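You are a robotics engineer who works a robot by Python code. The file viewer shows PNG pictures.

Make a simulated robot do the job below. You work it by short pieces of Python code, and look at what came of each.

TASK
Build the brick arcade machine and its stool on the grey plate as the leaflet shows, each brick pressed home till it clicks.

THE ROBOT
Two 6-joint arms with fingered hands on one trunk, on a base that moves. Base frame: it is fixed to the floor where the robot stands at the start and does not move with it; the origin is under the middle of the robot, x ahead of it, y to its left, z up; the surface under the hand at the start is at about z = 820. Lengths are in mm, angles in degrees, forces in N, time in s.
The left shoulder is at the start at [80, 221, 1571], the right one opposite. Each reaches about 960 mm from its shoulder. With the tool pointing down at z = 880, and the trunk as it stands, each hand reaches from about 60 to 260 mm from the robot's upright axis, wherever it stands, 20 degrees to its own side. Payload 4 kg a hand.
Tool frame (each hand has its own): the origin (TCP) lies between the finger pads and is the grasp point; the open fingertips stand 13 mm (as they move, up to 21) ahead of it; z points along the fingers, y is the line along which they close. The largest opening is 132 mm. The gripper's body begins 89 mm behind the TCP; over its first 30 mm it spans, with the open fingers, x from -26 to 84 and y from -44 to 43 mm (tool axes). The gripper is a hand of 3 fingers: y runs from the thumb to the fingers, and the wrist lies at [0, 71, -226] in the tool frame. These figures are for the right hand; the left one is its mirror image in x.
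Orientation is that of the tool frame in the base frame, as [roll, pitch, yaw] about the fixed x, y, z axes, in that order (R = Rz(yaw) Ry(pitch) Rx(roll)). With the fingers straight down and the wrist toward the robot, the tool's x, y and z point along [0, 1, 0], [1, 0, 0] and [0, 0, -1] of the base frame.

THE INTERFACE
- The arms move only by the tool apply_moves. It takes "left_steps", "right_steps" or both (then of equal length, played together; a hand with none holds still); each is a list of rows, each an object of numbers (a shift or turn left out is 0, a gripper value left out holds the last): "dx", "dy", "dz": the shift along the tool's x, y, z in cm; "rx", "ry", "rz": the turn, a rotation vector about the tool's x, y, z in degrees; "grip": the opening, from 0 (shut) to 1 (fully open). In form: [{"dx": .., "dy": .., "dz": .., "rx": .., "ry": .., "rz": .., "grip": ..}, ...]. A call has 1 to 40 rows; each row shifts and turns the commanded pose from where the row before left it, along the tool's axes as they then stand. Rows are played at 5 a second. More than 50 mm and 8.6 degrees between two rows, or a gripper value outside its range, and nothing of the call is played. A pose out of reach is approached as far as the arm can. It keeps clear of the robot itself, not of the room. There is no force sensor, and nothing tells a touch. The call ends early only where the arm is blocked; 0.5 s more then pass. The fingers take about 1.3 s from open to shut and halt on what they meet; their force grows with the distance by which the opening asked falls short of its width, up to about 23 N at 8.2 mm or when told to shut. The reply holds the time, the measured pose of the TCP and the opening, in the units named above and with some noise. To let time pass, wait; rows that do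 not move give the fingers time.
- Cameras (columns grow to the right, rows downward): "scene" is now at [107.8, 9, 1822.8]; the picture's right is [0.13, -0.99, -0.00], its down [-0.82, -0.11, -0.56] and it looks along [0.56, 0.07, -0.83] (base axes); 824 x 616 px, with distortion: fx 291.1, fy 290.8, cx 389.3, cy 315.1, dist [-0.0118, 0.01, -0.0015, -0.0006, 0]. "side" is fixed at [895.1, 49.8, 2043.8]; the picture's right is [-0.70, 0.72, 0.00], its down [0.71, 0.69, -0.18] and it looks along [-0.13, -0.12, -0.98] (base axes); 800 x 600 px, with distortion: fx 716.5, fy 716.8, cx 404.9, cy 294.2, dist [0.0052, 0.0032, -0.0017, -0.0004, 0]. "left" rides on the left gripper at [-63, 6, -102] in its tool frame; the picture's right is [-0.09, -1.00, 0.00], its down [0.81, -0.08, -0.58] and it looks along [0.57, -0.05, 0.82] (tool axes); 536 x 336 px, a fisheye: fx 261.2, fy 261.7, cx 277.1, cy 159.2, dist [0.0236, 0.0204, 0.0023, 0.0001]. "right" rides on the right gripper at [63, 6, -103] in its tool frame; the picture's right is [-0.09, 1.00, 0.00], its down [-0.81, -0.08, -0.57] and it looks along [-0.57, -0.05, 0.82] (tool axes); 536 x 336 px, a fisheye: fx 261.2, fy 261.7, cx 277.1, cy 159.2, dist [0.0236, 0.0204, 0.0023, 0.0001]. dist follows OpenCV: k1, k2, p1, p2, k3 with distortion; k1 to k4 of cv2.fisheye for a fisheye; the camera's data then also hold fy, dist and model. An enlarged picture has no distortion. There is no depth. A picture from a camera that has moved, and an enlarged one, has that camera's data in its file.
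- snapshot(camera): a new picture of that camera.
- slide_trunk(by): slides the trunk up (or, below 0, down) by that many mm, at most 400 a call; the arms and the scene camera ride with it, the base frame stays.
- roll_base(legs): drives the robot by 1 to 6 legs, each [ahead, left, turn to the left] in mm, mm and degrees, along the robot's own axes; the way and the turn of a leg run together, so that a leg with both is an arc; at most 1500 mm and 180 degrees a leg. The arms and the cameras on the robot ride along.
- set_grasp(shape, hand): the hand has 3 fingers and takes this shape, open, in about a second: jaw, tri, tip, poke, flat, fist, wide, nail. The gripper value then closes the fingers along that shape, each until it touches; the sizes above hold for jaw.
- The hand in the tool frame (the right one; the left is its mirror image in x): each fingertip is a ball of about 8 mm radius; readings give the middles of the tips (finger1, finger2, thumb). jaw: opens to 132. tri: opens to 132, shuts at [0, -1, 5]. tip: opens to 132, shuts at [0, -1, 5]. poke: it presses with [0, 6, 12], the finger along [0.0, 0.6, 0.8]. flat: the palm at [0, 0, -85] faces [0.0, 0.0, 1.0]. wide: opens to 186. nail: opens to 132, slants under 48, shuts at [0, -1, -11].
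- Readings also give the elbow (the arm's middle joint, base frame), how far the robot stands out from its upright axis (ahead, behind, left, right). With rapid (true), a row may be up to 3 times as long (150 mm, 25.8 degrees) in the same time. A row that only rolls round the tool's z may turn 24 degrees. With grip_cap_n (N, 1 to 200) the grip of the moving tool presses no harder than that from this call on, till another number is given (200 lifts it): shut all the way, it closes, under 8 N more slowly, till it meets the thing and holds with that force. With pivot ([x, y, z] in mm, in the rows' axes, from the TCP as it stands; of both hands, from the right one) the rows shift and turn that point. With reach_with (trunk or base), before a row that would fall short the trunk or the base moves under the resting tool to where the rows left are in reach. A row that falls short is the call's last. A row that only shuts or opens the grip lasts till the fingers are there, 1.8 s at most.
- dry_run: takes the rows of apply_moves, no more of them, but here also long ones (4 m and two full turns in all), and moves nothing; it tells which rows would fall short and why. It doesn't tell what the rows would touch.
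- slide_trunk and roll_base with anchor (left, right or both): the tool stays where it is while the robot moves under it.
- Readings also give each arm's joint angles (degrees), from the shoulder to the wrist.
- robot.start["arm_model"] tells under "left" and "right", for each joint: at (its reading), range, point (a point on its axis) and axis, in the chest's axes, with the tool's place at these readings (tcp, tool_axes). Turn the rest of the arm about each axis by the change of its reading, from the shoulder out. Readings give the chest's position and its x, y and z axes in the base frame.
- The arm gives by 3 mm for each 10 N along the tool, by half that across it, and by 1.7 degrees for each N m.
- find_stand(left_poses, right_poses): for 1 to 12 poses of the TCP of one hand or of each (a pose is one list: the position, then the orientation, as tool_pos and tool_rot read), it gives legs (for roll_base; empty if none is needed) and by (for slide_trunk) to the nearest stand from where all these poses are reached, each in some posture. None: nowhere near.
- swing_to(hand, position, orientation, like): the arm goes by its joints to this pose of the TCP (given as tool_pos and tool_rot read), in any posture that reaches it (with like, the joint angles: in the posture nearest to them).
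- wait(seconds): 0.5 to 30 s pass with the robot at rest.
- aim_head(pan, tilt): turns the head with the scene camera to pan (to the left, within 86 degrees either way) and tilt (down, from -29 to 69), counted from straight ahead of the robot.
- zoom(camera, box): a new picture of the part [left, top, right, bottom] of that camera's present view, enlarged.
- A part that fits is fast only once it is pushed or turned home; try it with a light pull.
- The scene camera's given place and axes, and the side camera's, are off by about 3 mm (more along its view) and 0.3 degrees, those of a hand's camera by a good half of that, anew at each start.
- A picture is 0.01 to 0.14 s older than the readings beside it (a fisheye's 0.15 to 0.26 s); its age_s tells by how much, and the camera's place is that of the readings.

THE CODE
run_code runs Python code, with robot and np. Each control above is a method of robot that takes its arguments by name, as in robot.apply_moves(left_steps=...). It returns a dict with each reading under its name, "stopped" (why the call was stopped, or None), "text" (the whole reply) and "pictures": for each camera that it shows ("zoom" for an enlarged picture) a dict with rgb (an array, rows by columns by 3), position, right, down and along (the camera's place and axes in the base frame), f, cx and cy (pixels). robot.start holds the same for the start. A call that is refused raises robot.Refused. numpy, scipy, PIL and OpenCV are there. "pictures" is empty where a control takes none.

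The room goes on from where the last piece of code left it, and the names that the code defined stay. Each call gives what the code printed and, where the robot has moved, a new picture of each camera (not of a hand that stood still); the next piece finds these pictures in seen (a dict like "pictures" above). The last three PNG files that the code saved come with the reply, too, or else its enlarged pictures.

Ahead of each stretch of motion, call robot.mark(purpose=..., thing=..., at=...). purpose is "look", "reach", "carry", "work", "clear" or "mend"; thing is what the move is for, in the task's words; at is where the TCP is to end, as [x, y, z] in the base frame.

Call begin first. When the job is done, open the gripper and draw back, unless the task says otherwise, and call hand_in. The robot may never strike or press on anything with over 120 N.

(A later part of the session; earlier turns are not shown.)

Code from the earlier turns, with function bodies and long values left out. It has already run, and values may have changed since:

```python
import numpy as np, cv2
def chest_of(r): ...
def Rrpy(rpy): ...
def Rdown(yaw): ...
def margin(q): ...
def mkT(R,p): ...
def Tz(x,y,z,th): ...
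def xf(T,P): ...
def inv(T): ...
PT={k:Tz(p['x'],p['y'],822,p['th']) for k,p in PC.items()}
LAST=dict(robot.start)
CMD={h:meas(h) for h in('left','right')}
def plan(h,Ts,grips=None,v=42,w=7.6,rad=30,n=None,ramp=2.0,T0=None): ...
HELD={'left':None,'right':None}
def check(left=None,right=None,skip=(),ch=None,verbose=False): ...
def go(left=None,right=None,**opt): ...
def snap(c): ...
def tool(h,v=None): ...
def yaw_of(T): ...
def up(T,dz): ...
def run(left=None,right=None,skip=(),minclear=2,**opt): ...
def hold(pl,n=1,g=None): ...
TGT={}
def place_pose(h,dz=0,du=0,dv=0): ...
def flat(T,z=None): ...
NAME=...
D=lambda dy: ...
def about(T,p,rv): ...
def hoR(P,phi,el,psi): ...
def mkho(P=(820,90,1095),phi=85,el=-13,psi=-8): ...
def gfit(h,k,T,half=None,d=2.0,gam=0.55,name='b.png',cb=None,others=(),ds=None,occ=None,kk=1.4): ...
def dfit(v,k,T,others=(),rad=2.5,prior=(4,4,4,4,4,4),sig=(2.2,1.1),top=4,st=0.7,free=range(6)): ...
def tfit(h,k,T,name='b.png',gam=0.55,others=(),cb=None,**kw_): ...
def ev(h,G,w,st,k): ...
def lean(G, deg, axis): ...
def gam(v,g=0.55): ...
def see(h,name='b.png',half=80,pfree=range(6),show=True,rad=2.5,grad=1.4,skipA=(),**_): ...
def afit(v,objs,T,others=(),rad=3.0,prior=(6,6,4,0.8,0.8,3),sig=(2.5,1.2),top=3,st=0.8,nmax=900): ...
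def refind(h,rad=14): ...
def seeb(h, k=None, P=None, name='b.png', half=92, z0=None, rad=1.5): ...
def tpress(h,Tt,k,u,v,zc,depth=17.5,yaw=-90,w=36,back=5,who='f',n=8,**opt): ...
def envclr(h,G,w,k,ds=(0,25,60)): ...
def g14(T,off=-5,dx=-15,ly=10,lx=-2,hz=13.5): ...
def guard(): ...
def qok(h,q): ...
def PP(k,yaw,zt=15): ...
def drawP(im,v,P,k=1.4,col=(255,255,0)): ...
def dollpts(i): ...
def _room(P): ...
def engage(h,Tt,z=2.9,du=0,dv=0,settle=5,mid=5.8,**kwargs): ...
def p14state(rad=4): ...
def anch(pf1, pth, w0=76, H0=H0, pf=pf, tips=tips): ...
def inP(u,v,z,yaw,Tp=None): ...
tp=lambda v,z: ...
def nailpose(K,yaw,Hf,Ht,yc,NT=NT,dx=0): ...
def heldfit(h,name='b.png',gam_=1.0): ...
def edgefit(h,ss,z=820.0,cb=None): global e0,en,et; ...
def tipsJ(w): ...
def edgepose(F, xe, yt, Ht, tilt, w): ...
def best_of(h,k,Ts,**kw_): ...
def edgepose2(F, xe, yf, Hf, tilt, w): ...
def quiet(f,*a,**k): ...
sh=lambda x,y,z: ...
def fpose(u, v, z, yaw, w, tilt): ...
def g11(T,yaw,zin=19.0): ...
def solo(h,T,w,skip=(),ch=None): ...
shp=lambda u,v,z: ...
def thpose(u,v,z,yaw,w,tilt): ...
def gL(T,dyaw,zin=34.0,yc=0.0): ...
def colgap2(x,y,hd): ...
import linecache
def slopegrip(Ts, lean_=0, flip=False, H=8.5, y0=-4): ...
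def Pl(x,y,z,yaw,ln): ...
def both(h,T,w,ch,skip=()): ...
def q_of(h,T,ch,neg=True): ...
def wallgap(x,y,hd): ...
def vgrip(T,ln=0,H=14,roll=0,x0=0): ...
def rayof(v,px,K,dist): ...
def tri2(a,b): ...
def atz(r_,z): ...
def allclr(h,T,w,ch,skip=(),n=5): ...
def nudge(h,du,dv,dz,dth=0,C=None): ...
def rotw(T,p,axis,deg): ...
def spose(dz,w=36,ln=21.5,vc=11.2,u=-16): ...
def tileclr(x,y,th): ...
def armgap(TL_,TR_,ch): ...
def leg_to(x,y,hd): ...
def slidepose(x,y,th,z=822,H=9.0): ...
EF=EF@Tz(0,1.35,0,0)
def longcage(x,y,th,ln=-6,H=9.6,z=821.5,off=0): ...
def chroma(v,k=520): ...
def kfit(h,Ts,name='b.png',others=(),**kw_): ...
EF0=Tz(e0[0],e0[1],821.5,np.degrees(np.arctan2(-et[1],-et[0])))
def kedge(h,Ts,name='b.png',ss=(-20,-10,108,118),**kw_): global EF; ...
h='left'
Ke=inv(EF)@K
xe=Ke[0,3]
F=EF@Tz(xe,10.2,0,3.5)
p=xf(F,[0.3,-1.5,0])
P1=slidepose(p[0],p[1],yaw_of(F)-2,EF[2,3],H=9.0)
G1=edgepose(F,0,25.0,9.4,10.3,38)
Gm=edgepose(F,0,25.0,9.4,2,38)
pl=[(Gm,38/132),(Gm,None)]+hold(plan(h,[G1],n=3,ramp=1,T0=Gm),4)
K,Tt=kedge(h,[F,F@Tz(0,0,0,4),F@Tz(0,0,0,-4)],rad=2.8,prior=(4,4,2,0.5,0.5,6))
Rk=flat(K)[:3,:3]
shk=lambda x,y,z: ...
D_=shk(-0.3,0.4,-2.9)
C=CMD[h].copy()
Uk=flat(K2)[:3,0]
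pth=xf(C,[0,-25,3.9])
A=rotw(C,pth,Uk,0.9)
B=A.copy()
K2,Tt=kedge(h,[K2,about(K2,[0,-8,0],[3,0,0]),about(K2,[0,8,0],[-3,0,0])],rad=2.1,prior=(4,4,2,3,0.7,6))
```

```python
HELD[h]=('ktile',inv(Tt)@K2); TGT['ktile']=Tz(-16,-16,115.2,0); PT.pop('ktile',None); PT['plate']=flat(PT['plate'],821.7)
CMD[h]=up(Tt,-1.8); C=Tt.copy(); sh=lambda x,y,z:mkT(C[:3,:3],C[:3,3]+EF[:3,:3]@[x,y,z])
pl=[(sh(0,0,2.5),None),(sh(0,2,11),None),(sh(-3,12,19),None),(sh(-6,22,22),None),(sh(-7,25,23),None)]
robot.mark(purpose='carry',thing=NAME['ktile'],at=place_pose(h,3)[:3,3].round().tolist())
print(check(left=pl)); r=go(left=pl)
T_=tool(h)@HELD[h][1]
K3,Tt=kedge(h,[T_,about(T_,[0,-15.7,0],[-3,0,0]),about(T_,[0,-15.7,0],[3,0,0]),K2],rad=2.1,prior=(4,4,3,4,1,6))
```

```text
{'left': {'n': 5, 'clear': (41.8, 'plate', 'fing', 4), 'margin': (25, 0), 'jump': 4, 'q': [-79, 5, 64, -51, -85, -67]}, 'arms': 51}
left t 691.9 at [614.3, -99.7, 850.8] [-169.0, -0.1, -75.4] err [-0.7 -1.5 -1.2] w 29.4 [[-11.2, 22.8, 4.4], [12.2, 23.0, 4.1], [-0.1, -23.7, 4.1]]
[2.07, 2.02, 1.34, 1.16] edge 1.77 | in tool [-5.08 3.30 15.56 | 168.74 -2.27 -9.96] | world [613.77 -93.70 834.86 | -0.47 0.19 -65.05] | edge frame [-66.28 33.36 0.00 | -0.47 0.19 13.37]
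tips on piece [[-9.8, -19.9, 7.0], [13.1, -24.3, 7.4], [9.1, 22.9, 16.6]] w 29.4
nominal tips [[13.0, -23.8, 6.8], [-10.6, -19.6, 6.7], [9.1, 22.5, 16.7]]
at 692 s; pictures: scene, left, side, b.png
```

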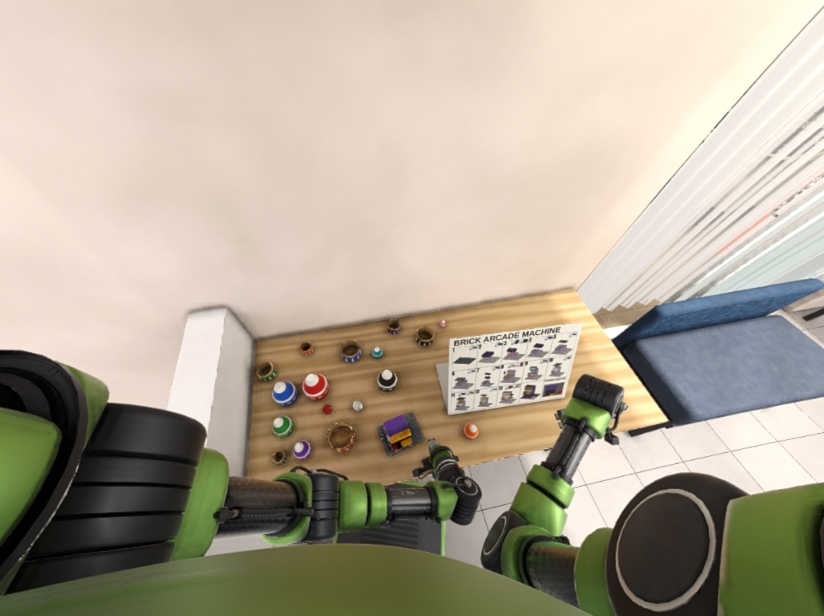

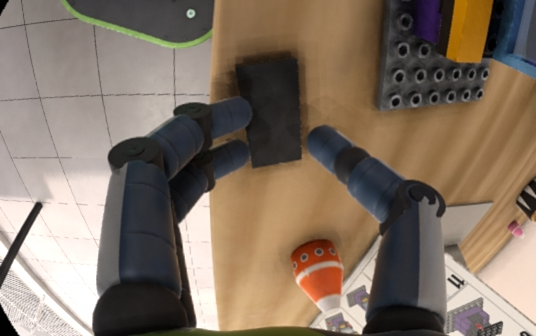

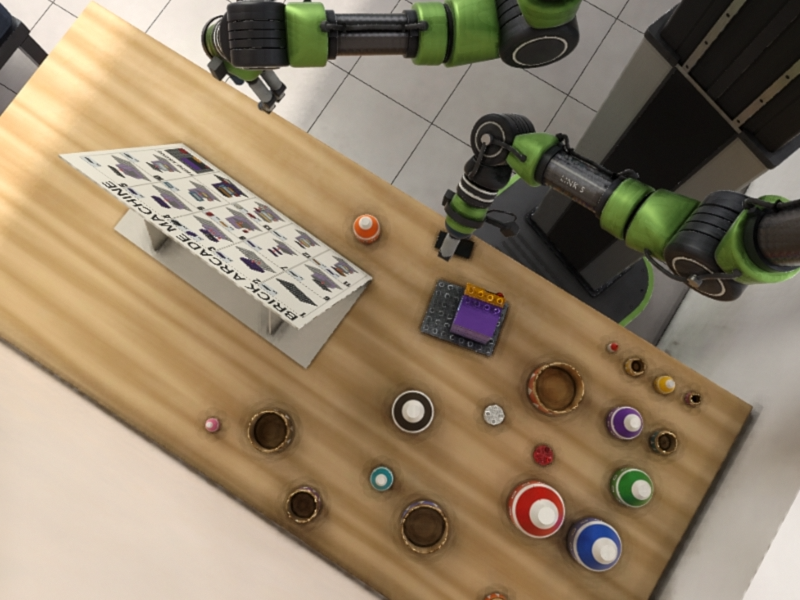

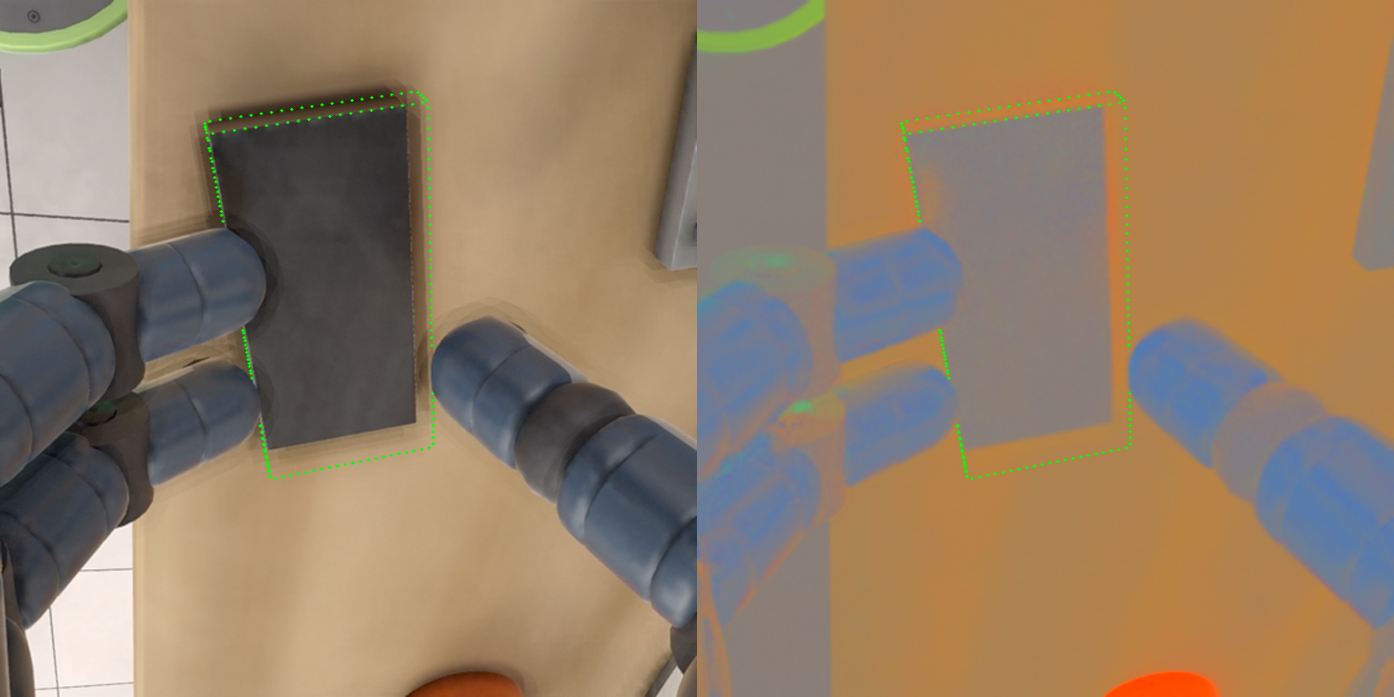

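```python
HELD[h]=None; EF=EF0@Tz(0,2.4,0,0)
o,Tt=kfit(h,[Tz(613,-98,821.5,-65),Tz(611,-102,821.5,-65)],rad=4.9,prior=(8,8,1,0.3,0.3,6)); PT['ktile']=flat(o['T'],821.5); CMD[h]=Tt
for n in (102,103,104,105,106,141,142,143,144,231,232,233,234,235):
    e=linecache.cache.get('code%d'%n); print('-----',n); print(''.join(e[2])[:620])
```

```text
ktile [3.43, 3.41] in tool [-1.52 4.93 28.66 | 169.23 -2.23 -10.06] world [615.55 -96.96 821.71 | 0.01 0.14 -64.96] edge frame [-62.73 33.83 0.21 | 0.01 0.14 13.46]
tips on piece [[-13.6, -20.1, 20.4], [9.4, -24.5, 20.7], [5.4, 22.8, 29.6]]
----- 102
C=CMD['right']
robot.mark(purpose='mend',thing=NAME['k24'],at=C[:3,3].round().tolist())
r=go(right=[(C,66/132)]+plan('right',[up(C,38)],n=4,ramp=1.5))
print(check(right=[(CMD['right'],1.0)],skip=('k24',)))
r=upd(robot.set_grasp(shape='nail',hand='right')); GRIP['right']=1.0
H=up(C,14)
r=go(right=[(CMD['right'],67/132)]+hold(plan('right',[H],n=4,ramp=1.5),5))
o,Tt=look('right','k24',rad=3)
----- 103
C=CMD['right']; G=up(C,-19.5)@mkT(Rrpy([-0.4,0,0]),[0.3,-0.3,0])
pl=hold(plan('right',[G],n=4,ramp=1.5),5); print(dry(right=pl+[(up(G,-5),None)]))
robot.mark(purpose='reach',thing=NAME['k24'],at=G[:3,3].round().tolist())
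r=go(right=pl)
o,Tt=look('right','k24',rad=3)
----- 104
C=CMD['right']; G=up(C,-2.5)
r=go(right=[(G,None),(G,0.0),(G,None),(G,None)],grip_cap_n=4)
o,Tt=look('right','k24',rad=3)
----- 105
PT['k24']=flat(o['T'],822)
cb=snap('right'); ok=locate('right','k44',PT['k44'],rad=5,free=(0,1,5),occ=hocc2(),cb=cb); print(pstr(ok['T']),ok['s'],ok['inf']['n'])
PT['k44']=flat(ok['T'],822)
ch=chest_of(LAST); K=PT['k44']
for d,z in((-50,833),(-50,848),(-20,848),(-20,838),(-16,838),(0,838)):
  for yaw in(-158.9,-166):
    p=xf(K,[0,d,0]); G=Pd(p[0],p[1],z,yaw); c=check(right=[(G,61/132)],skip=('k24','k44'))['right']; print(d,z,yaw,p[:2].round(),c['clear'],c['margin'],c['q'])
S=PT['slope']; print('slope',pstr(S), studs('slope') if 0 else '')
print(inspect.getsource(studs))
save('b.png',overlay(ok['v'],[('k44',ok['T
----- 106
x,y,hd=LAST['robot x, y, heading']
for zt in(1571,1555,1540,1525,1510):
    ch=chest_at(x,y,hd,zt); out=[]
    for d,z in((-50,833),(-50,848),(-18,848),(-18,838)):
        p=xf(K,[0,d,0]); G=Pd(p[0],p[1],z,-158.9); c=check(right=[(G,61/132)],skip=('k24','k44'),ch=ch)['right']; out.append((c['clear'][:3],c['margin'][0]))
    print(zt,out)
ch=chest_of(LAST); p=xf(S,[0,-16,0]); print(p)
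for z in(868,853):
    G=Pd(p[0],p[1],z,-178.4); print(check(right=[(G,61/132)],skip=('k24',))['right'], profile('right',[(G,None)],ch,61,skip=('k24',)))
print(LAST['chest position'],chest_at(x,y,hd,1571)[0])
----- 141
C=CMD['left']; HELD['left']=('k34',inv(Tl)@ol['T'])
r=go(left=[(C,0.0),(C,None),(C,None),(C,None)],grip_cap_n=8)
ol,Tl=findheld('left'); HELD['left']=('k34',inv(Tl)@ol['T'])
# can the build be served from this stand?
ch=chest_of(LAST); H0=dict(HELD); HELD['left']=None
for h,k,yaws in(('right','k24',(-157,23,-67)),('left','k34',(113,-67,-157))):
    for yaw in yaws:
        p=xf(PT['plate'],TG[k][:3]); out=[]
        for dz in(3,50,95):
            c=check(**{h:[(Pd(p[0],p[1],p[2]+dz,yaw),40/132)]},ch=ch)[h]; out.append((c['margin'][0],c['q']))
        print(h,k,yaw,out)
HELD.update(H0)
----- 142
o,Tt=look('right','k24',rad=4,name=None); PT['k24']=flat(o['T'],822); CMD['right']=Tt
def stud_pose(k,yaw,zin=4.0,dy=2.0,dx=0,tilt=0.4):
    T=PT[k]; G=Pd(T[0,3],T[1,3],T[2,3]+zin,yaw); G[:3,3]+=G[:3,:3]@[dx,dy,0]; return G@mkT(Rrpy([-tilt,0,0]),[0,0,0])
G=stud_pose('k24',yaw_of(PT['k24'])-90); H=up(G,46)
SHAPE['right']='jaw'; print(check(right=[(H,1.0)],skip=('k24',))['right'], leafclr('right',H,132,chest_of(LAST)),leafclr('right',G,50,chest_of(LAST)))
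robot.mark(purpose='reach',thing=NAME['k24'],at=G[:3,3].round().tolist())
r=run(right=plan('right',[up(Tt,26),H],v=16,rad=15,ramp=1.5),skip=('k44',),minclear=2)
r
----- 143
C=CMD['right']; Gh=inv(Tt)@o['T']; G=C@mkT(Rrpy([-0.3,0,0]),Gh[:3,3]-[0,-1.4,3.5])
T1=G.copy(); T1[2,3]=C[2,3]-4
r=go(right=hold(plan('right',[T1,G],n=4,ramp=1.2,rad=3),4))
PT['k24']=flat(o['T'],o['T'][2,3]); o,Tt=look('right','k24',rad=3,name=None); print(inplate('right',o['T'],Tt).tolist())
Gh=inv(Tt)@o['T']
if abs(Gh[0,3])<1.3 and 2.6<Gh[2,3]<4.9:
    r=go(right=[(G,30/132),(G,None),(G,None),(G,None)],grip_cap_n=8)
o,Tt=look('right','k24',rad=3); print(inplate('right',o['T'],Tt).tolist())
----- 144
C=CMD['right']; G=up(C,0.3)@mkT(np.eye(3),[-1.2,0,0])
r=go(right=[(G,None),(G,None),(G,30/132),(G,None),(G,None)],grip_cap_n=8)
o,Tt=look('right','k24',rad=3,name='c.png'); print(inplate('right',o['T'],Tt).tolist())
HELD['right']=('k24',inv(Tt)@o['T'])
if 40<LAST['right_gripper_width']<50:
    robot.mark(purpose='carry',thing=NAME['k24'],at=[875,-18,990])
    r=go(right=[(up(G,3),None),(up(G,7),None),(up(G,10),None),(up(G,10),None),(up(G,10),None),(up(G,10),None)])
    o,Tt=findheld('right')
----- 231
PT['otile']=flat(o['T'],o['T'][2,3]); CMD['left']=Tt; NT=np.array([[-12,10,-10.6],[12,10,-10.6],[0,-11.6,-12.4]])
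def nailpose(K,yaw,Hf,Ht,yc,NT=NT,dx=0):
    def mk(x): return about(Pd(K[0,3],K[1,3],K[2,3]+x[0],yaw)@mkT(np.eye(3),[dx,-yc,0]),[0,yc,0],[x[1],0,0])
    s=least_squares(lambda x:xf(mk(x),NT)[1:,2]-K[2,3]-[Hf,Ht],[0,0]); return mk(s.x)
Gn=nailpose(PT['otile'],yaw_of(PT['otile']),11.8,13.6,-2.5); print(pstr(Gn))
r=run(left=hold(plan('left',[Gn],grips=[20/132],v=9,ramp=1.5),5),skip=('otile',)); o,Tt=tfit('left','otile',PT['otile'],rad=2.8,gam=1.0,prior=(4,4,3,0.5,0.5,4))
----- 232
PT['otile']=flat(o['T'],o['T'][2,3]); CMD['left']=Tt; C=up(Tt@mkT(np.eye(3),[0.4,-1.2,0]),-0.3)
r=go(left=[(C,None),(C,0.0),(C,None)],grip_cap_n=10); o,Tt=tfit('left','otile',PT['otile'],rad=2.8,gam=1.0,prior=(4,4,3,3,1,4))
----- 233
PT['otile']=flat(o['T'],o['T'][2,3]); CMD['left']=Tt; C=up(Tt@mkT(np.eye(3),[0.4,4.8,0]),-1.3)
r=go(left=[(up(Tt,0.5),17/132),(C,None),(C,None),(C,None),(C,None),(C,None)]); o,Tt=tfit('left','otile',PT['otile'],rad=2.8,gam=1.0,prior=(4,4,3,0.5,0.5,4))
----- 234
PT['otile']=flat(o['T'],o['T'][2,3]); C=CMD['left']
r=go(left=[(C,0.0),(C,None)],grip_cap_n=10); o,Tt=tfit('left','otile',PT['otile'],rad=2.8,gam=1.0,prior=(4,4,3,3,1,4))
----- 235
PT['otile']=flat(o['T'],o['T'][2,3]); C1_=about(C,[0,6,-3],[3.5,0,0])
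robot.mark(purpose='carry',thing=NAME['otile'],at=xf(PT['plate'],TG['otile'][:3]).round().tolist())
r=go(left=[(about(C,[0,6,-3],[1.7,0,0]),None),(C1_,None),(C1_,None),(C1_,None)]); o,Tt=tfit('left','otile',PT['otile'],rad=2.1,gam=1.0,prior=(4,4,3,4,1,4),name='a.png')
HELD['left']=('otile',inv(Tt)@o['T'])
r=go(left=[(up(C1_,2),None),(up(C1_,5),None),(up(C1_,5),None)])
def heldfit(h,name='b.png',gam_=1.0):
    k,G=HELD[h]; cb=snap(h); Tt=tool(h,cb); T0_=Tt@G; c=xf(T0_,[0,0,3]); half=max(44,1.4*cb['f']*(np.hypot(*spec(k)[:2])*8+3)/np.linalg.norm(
at 692 s; pictures: b.png
```

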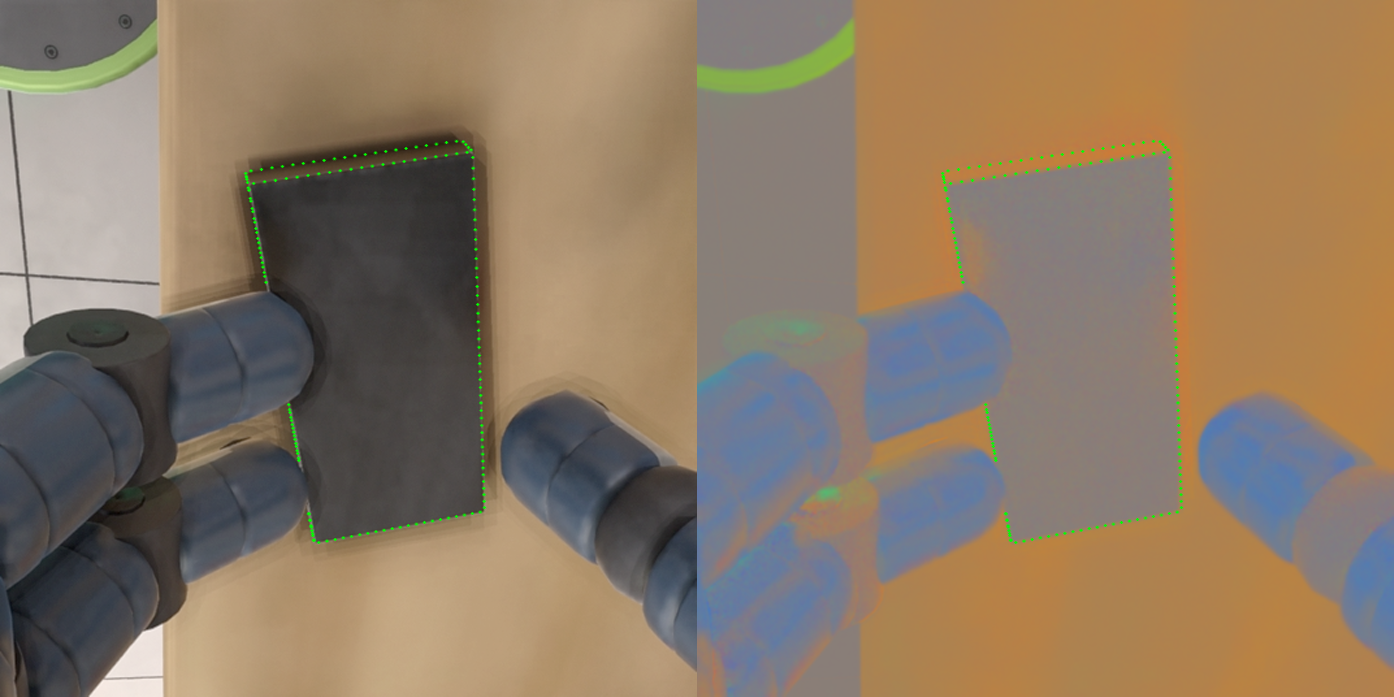

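```python
K=PT['ktile']; ch=chest_of(LAST); Ke=inv(EF)@K
def cagepose(Tk,s,H=9.2,roll=-1.0,ln=0,yc=-0.3):
    R=flat(Tk)[:3,:3]@Rdown(0)@Rrpy([roll,ln,0]); return mkT(R,xf(flat(Tk,Tk[2,3]),[s,0,H])-R@[0,yc,4.4])
xe=-58
steps=[(Ke[0,3],Ke[1,3],13.5),(-61,27,-5),(-60,20,-25),(-59,15,-50),(xe,12,-77),(xe+2,3.3,-77)]
for x,y,t in steps:
    T=EF@Tz(x,y,0,t); G_=cagepose(T,-11); print((x,y,t),allclr(h,G_,30,ch,('ktile',),1),q_of(h,G_,ch).round(),xf(inv(EF)@G_,tipsJ(29))[:,1].round(1))
for t in (-75,-77,-79,-82):
    T=EF@Tz(xe+2,3.3,0,t); G_=cagepose(T,17,H=4.0,ln=-3.5); print(t,q_of(h,G_,ch).round(),q_of(h,up(G_,40),ch).round(),xf(inv(EF)@G_,tipsJ(32))[:,1:].round(1).tolist(),armgap(G_,CMD['right'],ch))
```

```text
(np.float64(-62.73085082167182), np.float64(33.826935361263395), 13.5) [(21.5, 'otile', 'fing', 14)] [-72.   4.  66. -38. -83. -67.] [11.9  6.3 53.4]
(-61, 27, -5) [(35.6, 'plate', 'fing', 8)] [-73.   0.  70. -41. -72. -80.] [ 4.2  6.3 50.7]
(-60, 20, -25) [(34.5, 'o14', 'cam', 24)] [-72.  -3.  74. -42. -60. -96.] [-1.1  9.1 45.3]
(-59, 15, -50) [(16.0, 'o14', 'cam', 24)] [ -69.   -6.   77.  -34.  -43. -123.] [-0.4 18.  38.1]
(-58, 12, -77) [(26.6, 'o14', 'cam', 24)] [ -64.   -7.   78.   -7.  -32. -170.] [ 5.9 29.3 27.8]
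(-56, 3.3, -77) [(32.0, 'o14', 'cam', 24)] [ -66.   -7.   77.   -9.  -32. -167.] [-2.8 20.6 19.1]
-75 [ -74.   -5.   74.  -24.  -35. -148.] [ -74.   -7.   84.  -21.  -41. -153.] [[-31.0, 3.3], [-7.8, 4.8], [-6.8, 4.1]] 101
-77 [ -73.   -5.   75.  -22.  -34. -152.] [ -73.   -8.   84.  -19.  -41. -156.] [[-30.4, 3.3], [-7.1, 4.8], [-7.8, 4.1]] 102
-79 [ -73.   -5.   75.  -20.  -33. -156.] [ -73.   -8.   85.  -17.  -40. -160.] [[-29.8, 3.3], [-6.3, 4.8], [-8.8, 4.1]] 103
-82 [ -72.   -6.   75.  -16.  -32. -162.] [ -72.   -8.   85.  -13.  -39. -165.] [[-28.8, 3.3], [-5.1, 4.8], [-10.2, 4.1]] 104
at 692 s; pictures: none, as the robot has not moved
```

```python
for s,ln in((-6,0),(-6,-3),(-6,-5),(-3,-3)):
    for xe_ in(-58,-35):
        print(s,ln,xe_,[int(margin(q_of(h,cagepose(EF@Tz(xe_,y,0,-78),s,H=9.4,ln=ln),ch))) for y in(12,3.3)],xf(inv(EF)@cagepose(EF@Tz(xe_,3.3,0,-78),s,H=9.4,ln=ln),tipsJ(29))[:,1:].round(1).tolist())
```

```text
-6 0 -58 [1, 4] [[-7.3, 9.4], [16.2, 9.4], [13.9, 9.5]]
-6 0 -35 [2, 4] [[-7.3, 9.4], [16.2, 9.4], [13.9, 9.5]]
-6 -3 -58 [7, 9] [[-7.3, 8.8], [16.1, 10.0], [13.9, 9.5]]
-6 -3 -35 [7, 10] [[-7.3, 8.8], [16.1, 10.0], [13.9, 9.5]]
-6 -5 -58 [10, 13] [[-7.3, 8.4], [16.1, 10.4], [13.9, 9.5]]
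-6 -5 -35 [11, 13] [[-7.3, 8.4], [16.1, 10.4], [13.9, 9.5]]
-3 -3 -58 [8, 10] [[-10.2, 8.8], [13.2, 10.0], [11.0, 9.5]]
-3 -3 -35 [8, 11] [[-10.2, 8.8], [13.2, 10.0], [11.0, 9.5]]
at 692 s; pictures: none, as the robot has not moved
```

```python
G0=cagepose(K,-6,H=9.2,ln=0)
robot.mark(purpose='mend',thing=NAME['ktile'],at=G0[:3,3].round().tolist())
pl=hold(plan(h,[up(G0,13),G0],grips=[42/132,None],v=6,w=5,rad=3,ramp=1.2),2)
r=run(left=pl,minclear=1.5,grip_cap_n=200)
o,Tt=kfit(h,[K],name=None,rad=2.1,prior=(4,4,2,0.3,0.3,6)); K=PT['ktile']=flat(o['T'],o['T'][2,3]); CMD[h]=Tt; zt=K[2,3]
G0=cagepose(K,-6,H=9.1)
r=go(left=[(G0,None),(G0,27.5/132),(G0,None)],grip_cap_n=3)
EFz=up(EF,zt-EF[2,3])
W=[cagepose(EFz@Tz(x,y,0,t),-6,H=H_,ln=ln) for x,y,t,H_,ln in [(-61,28,-5,9.0,0),(-59,22,-25,9.0,-1),(-57,17,-50,9.1,-2),(-55,13,-77.5,9.2,-3)]]
pl=hold(plan(h,W,v=6,w=7,rad=1.5,ramp=1.5),3)
robot.mark(purpose='carry',thing=NAME['ktile'],at=W[-1][:3,3].round().tolist())
r=run(left=pl,skip=('ktile',),minclear=4)
o,Tt=kfit(h,[EFz@Tz(-55,13,0,t) for t in(-76,-70,-63)],rad=4.9,prior=(7,7,2,0.3,0.3,8))
```

```text
{'left': {'n': 9, 'clear': (4.4, 'ktile', 'fing', 6), 'margin': (29, 0), 'jump': 3, 'q': [-72, 4, 65, -38, -82, -67]}, 'arms': 60} 
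left t 693.7 at [613.1, -91.7, 836.1] [179.0, 0.3, -65.1] err [ 0.3 -0.1  1. ] w 41.1 [[-11.9, 28.4, 4.9], [11.5, 29.5, 6.3], [-0.2, -29.7, 3.7]]
ktile [3.7] in tool [7.62 0.18 14.13 | -179.05 0.28 0.18] world [615.34 -96.82 822.09 | -0.02 0.12 -65.20] edge frame [-62.91 33.65 0.59 | -0.02 0.12 13.23]
tips on piece [[-19.4, -28.1, 9.8], [4.0, -29.2, 8.3], [-7.9, 30.0, 10.0]]
left t 695.5 at [612.0, -92.4, 835.5] [179.1, -0.3, -65.0] err [-0.6 -0.9 -0.1] w 27.5 [[-12.1, 21.7, 5.4], [11.9, 20.9, 5.1], [0.0, -21.5, 4.5]]
{'left': {'n': 18, 'clear': (23.3, 'o14', 'cam', 10), 'margin': (8, 14), 'jump': 12, 'q': [-67, -6, 77, -14, -33, -164]}, 'arms': 87} 
left t 699.2 at [602.5, -107.4, 835.0] [179.5, 3.4, -155.7] err [ 0.6 -1.2 -0.7] w 27.6 [[-12.6, 21.9, 5.0], [11.6, 21.1, 4.5], [-0.2, -22.6, 3.3]]
ktile [2.6, 2.55, 2.55] in tool [5.40 -1.98 13.69 | 179.96 3.26 -9.56] world [599.38 -111.16 820.81 | -0.02 0.24 -145.97] edge frame [-52.06 15.14 -0.69 | -0.02 0.24 -67.55]
tips on piece [[-21.2, -20.6, 9.9], [2.8, -23.8, 9.0], [-1.5, 21.3, 10.5]]
at 699 s; pictures: scene, left, side, b.png
```

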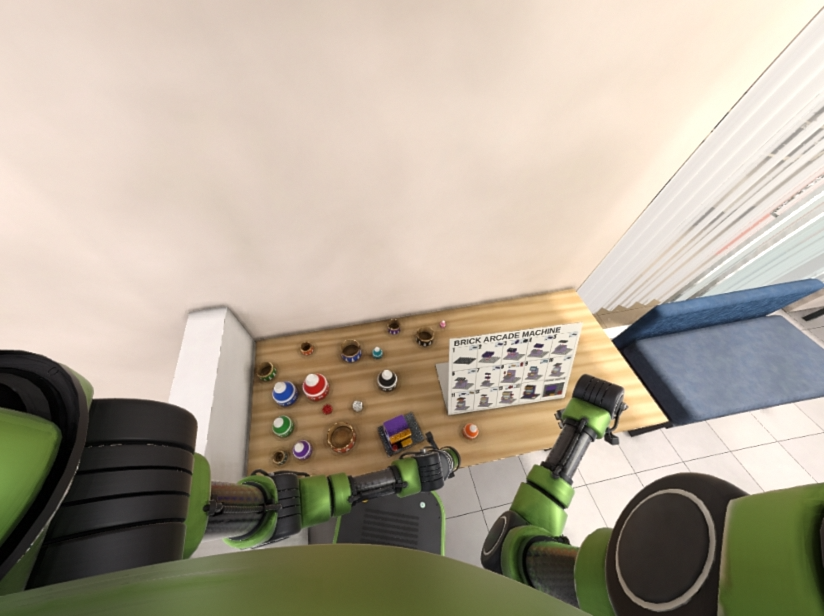

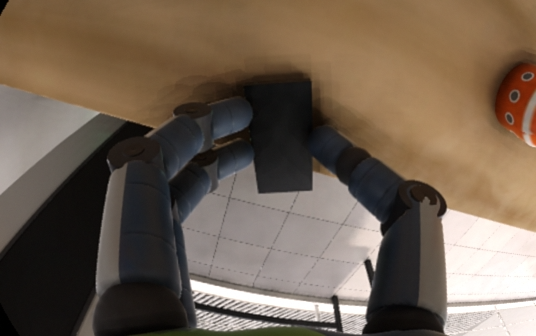

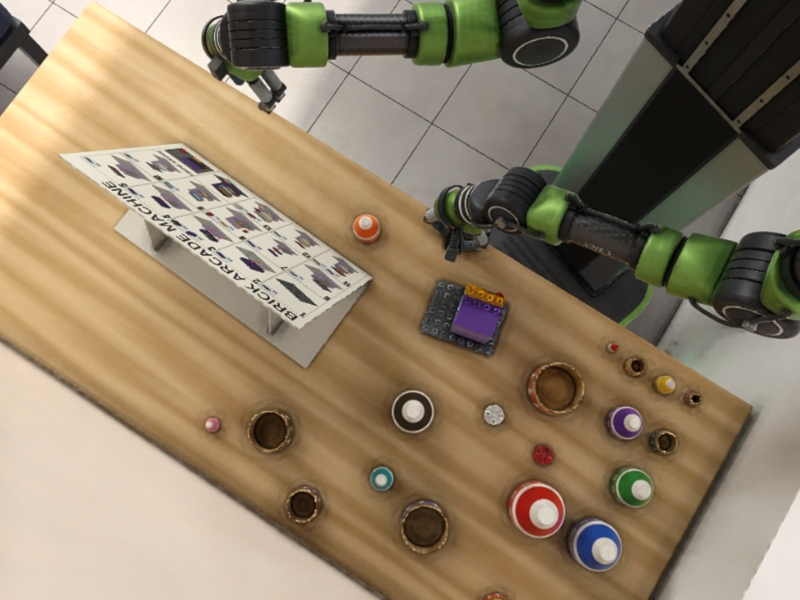

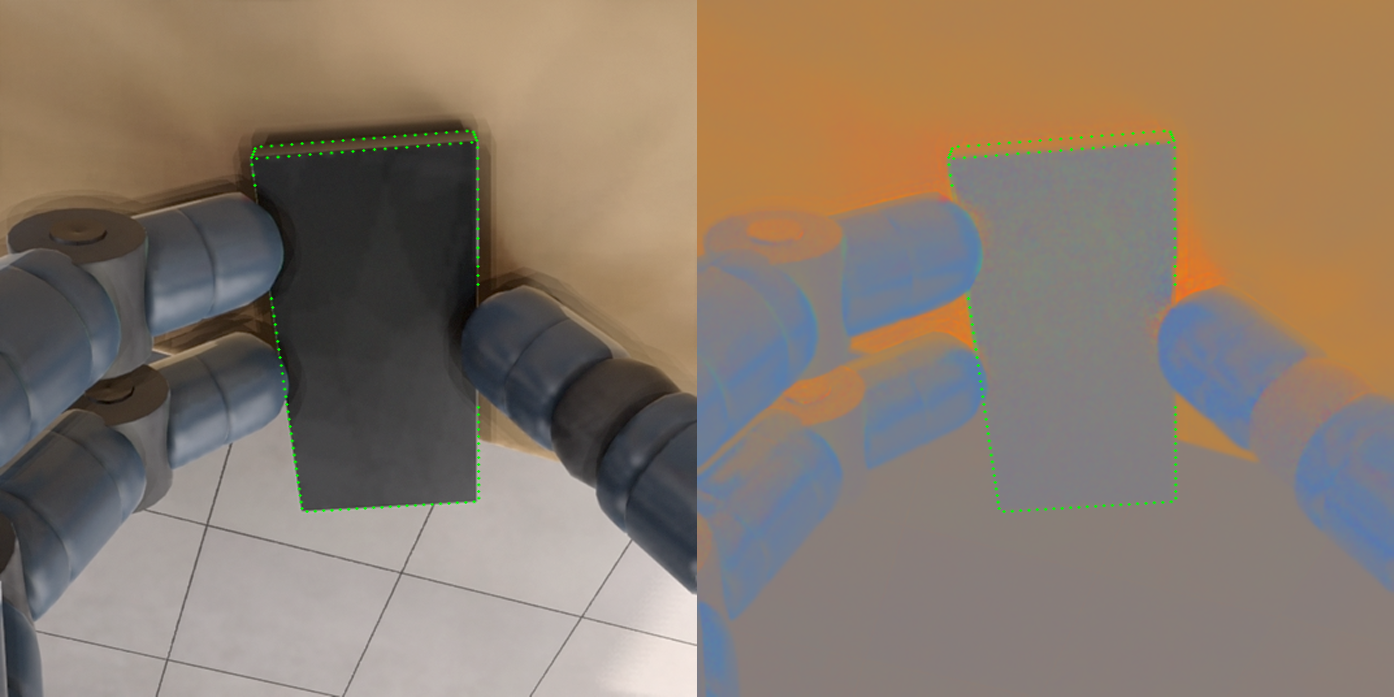

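```python
K=o['T']; K,Tt=kedge(h,[K],ss=(-45,-30,-15,125,140,155),rad=1.4,prior=(4,4,2,0.5,0.5,6))
cb=snap(h); E_=edgefit(h,[-45,-30,-15,125,140,155],z=K[2,3],cb=cb)
```

```text
[3.44] edge 3.15 | in tool [5.25 -1.92 13.48 | 179.95 2.85 -9.23] | world [599.48 -111.05 821.03 | -0.06 0.66 -146.30] | edge frame [-52.15 14.51 0.00 | -0.06 0.66 -67.88]
tips on piece [[-21.0, -20.7, 9.5], [3.0, -23.8, 8.8], [-1.6, 21.3, 10.3]] w 27.6
nominal tips [[3.3, -24.5, 8.5], [-20.4, -20.7, 9.7], [-1.4, 21.0, 9.7]]
[[-49.0, 4.6], [-34.0, 3.55], [121.0, 2.65], [136.0, 2.5], [140.0, 3.15], [144.0, 3.15], [159.0, 3.0]]
at 699 s; pictures: b.png
```

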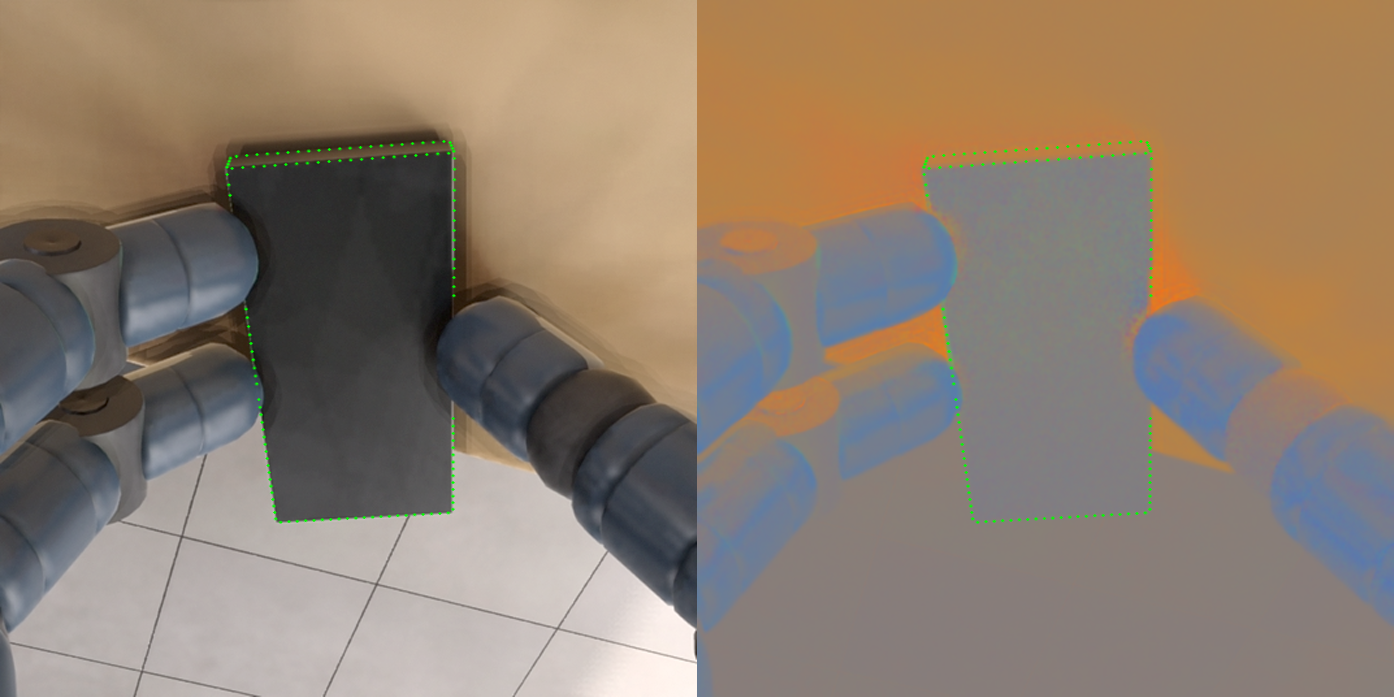

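```python
CMD[h]=Tt; C=Tt.copy(); T1=mkT(C[:3,:3],C[:3,3]+EF[:3,:3]@[1.2,-9.8,-0.3]); T1=rotw(T1,T1[:3,3],[0,0,1],-1.0)
print(q_of(h,T1,chest_of(LAST)).round())
robot.mark(purpose='carry',thing=NAME['ktile'],at=T1[:3,3].round().tolist())
r=run(left=hold(plan(h,[T1],n=4,ramp=1),3),skip=('ktile',),minclear=4)
Kp=mkT(K[:3,:3],K[:3,3]+EF[:3,:3]@[1.2,-9,0])
K,Tt=kedge(h,[Kp,Kp@Tz(0,0,0,-5)],ss=(-45,-30,-15,0,110,125,140,155),rad=2.8,prior=(4,4,2,0.7,0.7,6))
```

```text
[ -69.   -6.   76.  -16.  -32. -161.]
{'left': {'n': 7, 'clear': (38.7, 'o14', 'cam', 0), 'margin': (10, 0), 'jump': 1, 'q': [-69, -6, 76, -16, -32, -161]}, 'arms': 111} 
left t 700.8 at [593.3, -111.9, 836.5] [179.4, 3.4, -156.5] err [-0.1 -1.2  2. ] w 26.6 [[-12.0, 22.2, 5.8], [11.6, 21.1, 4.5], [-0.2, -22.6, 3.3]]
[3.44, 3.4] edge 2.65 | in tool [4.93 -1.73 13.60 | -179.79 2.88 -7.52] | world [589.82 -114.58 821.42 | -0.00 0.54 -148.95] | edge frame [-50.64 4.83 0.00 | -0.00 0.54 -70.53]
tips on piece [[-19.5, -21.5, 8.9], [4.1, -23.5, 9.0], [-1.8, 21.4, 10.3]] w 26.6
nominal tips [[4.4, -23.7, 8.7], [-19.3, -20.6, 9.9], [-1.8, 20.7, 9.7]]
at 701 s; pictures: scene, left, side, b.png
```

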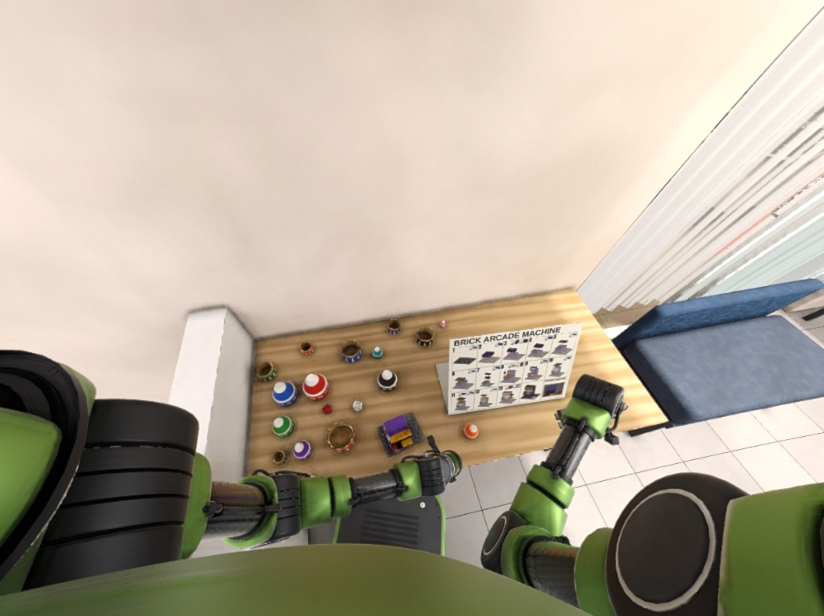

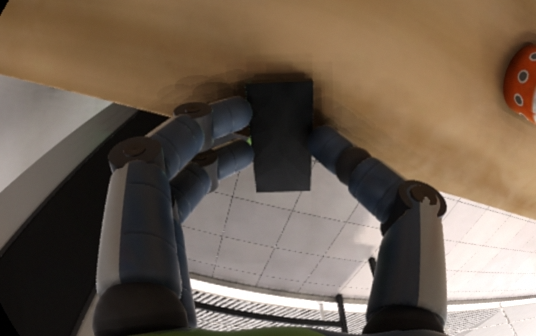

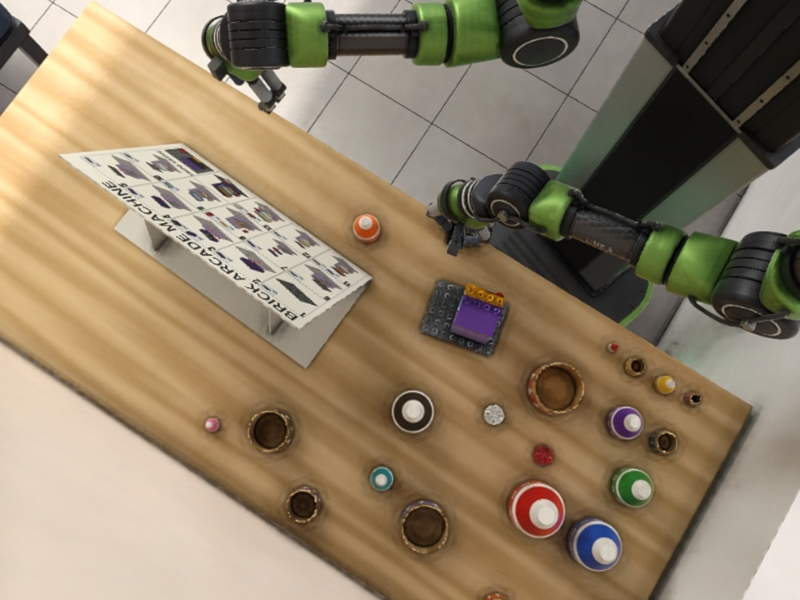

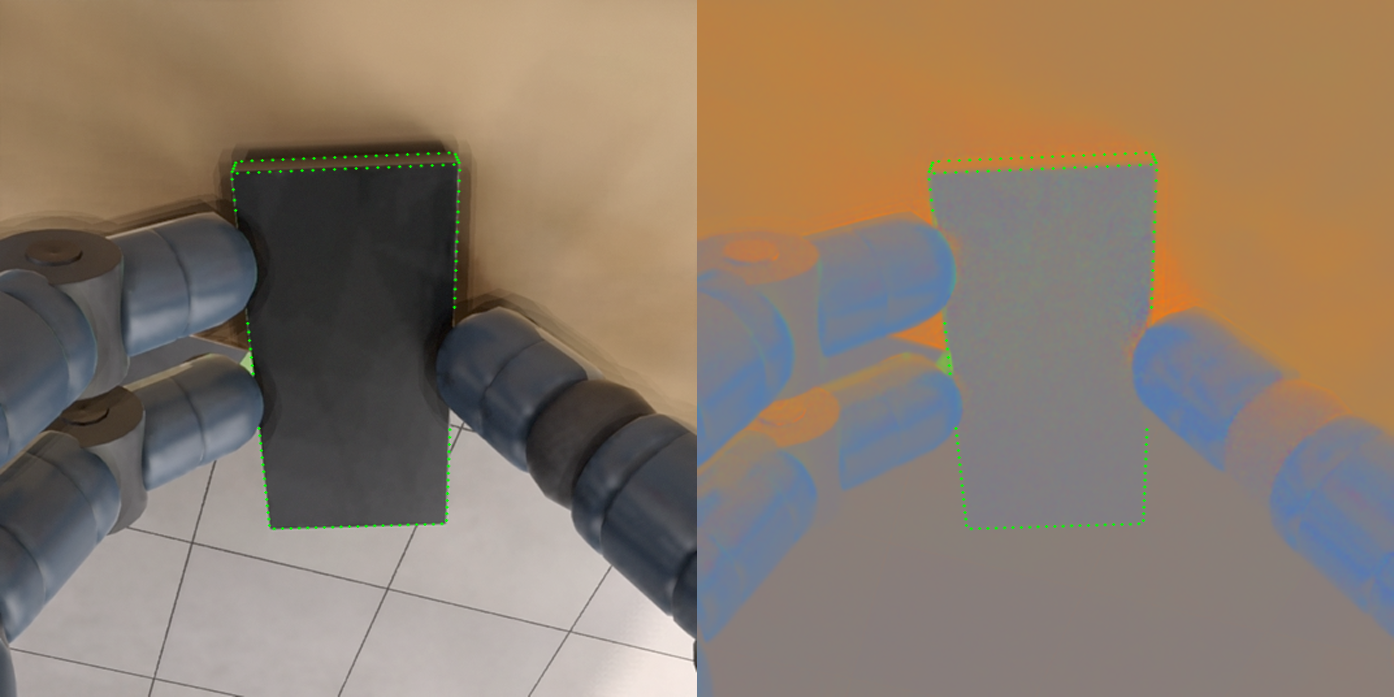

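```python
CMD[h]=Tt; K=flat(K,K[2,3]); PT['ktile']=K
def endgrip(K,s0,H,dyaw=-7.5,ln=-3.3,roll=-1.0,yo=-0.5):
    R=K[:3,:3]@Rdown(dyaw)@Rrpy([roll,ln,0]); return mkT(R,xf(K,[s0,yo,H])-R@[0,-0.3,4.4])
dy_=-78-yaw_of(inv(EF)@K)
Ga=endgrip(K,-3,9.6,dy_); Gb=endgrip(K,19.6,9.4,dy_); Gc=endgrip(K,19.6,4.3,dy_)
for w in(40,32): print(w,'tile',xf(inv(K)@Gc,tipsJ(w)).round(1).tolist(),'edge',xf(inv(EF)@Gc,tipsJ(w))[:,1].round(1))
print(q_of(h,Gc,chest_of(LAST)).round())
robot.mark(purpose='reach',thing=NAME['ktile'],at=Gc[:3,3].round().tolist())
r=go(left=[(CMD[h],40/132),(CMD[h],None)],grip_cap_n=200)
K1,_=kedge(h,[K],name=None,ss=(-45,-30,-15,0,110,125,140,155),rad=1.4,prior=(4,4,2,0.7,2,6))
assert np.linalg.norm(K1[:2,3]-K[:2,3])<3
r=run(left=hold(plan(h,[Ga,Gb,Gc],v=6,rad=2,ramp=1.2),4),skip=('ktile',),minclear=4)
K,Tt=kedge(h,[K],ss=(-45,-30,-15,0,110,125,140,155),rad=2.1,prior=(4,4,2,0.7,1,6))
```

```text
40 tile [[27.8, -30.1, 3.7], [4.0, -27.0, 5.1], [23.3, 27.6, 4.3]] edge [-31.4  -8.   -7.9]
32 tile [[28.3, -26.2, 3.6], [4.6, -23.0, 5.0], [22.8, 23.6, 4.4]] edge [-30.6  -7.1  -8.8]
[ -73.   -4.   74.  -20.  -33. -154.]
left t 702.2 at [592.7, -111.2, 835.8] [179.3, 3.3, -156.5] err [-0.3  0.3  0.5] w 40.5 [[-12.1, 28.7, 5.6], [12.2, 28.4, 4.8], [0.0, -28.4, 3.5]]
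[3.59] edge 2.85 | in tool [4.33 -0.81 13.56 | -179.66 2.59 -7.33] | world [589.61 -113.76 822.25 | 0.02 0.88 -149.15] | edge frame [-51.48 4.60 0.00 | 0.02 0.88 -70.73]
tips on piece [[-19.7, -27.1, 9.0], [4.5, -29.9, 8.7], [-0.3, 28.0, 9.9]] w 40.5
nominal tips [[4.3, -29.7, 8.8], [-19.5, -26.7, 9.8], [-0.3, 28.4, 9.5]]
{'left': {'n': 10, 'clear': (47.6, 'o14', 'cam', 0), 'margin': (11, 0), 'jump': 2, 'q': [-73, -4, 74, -20, -33, -154]}, 'arms': 97} 
left t 704.4 at [573.4, -125.3, 833.4] [179.7, 3.0, -156.4] err [ 1.  -1.1  3.3] w 38.4 [[-11.5, 28.0, 6.6], [12.2, 28.4, 4.8], [0.0, -27.4, 3.2]]
[3.84] edge 3.95 | in tool [-18.45 3.95 13.12 | 179.81 1.77 -7.30] | world [590.63 -111.89 820.95 | 0.06 1.28 -149.01] | edge frame [-53.11 4.87 0.00 | 0.06 1.28 -70.59]
tips on piece [[4.0, -24.8, 6.3], [27.5, -28.2, 7.4], [22.6, 28.7, 9.3]] w 38.4
nominal tips [[27.5, -27.0, 7.4], [3.7, -23.9, 8.1], [22.6, 29.1, 8.6]]
at 704 s; pictures: scene, left, side, b.png
```

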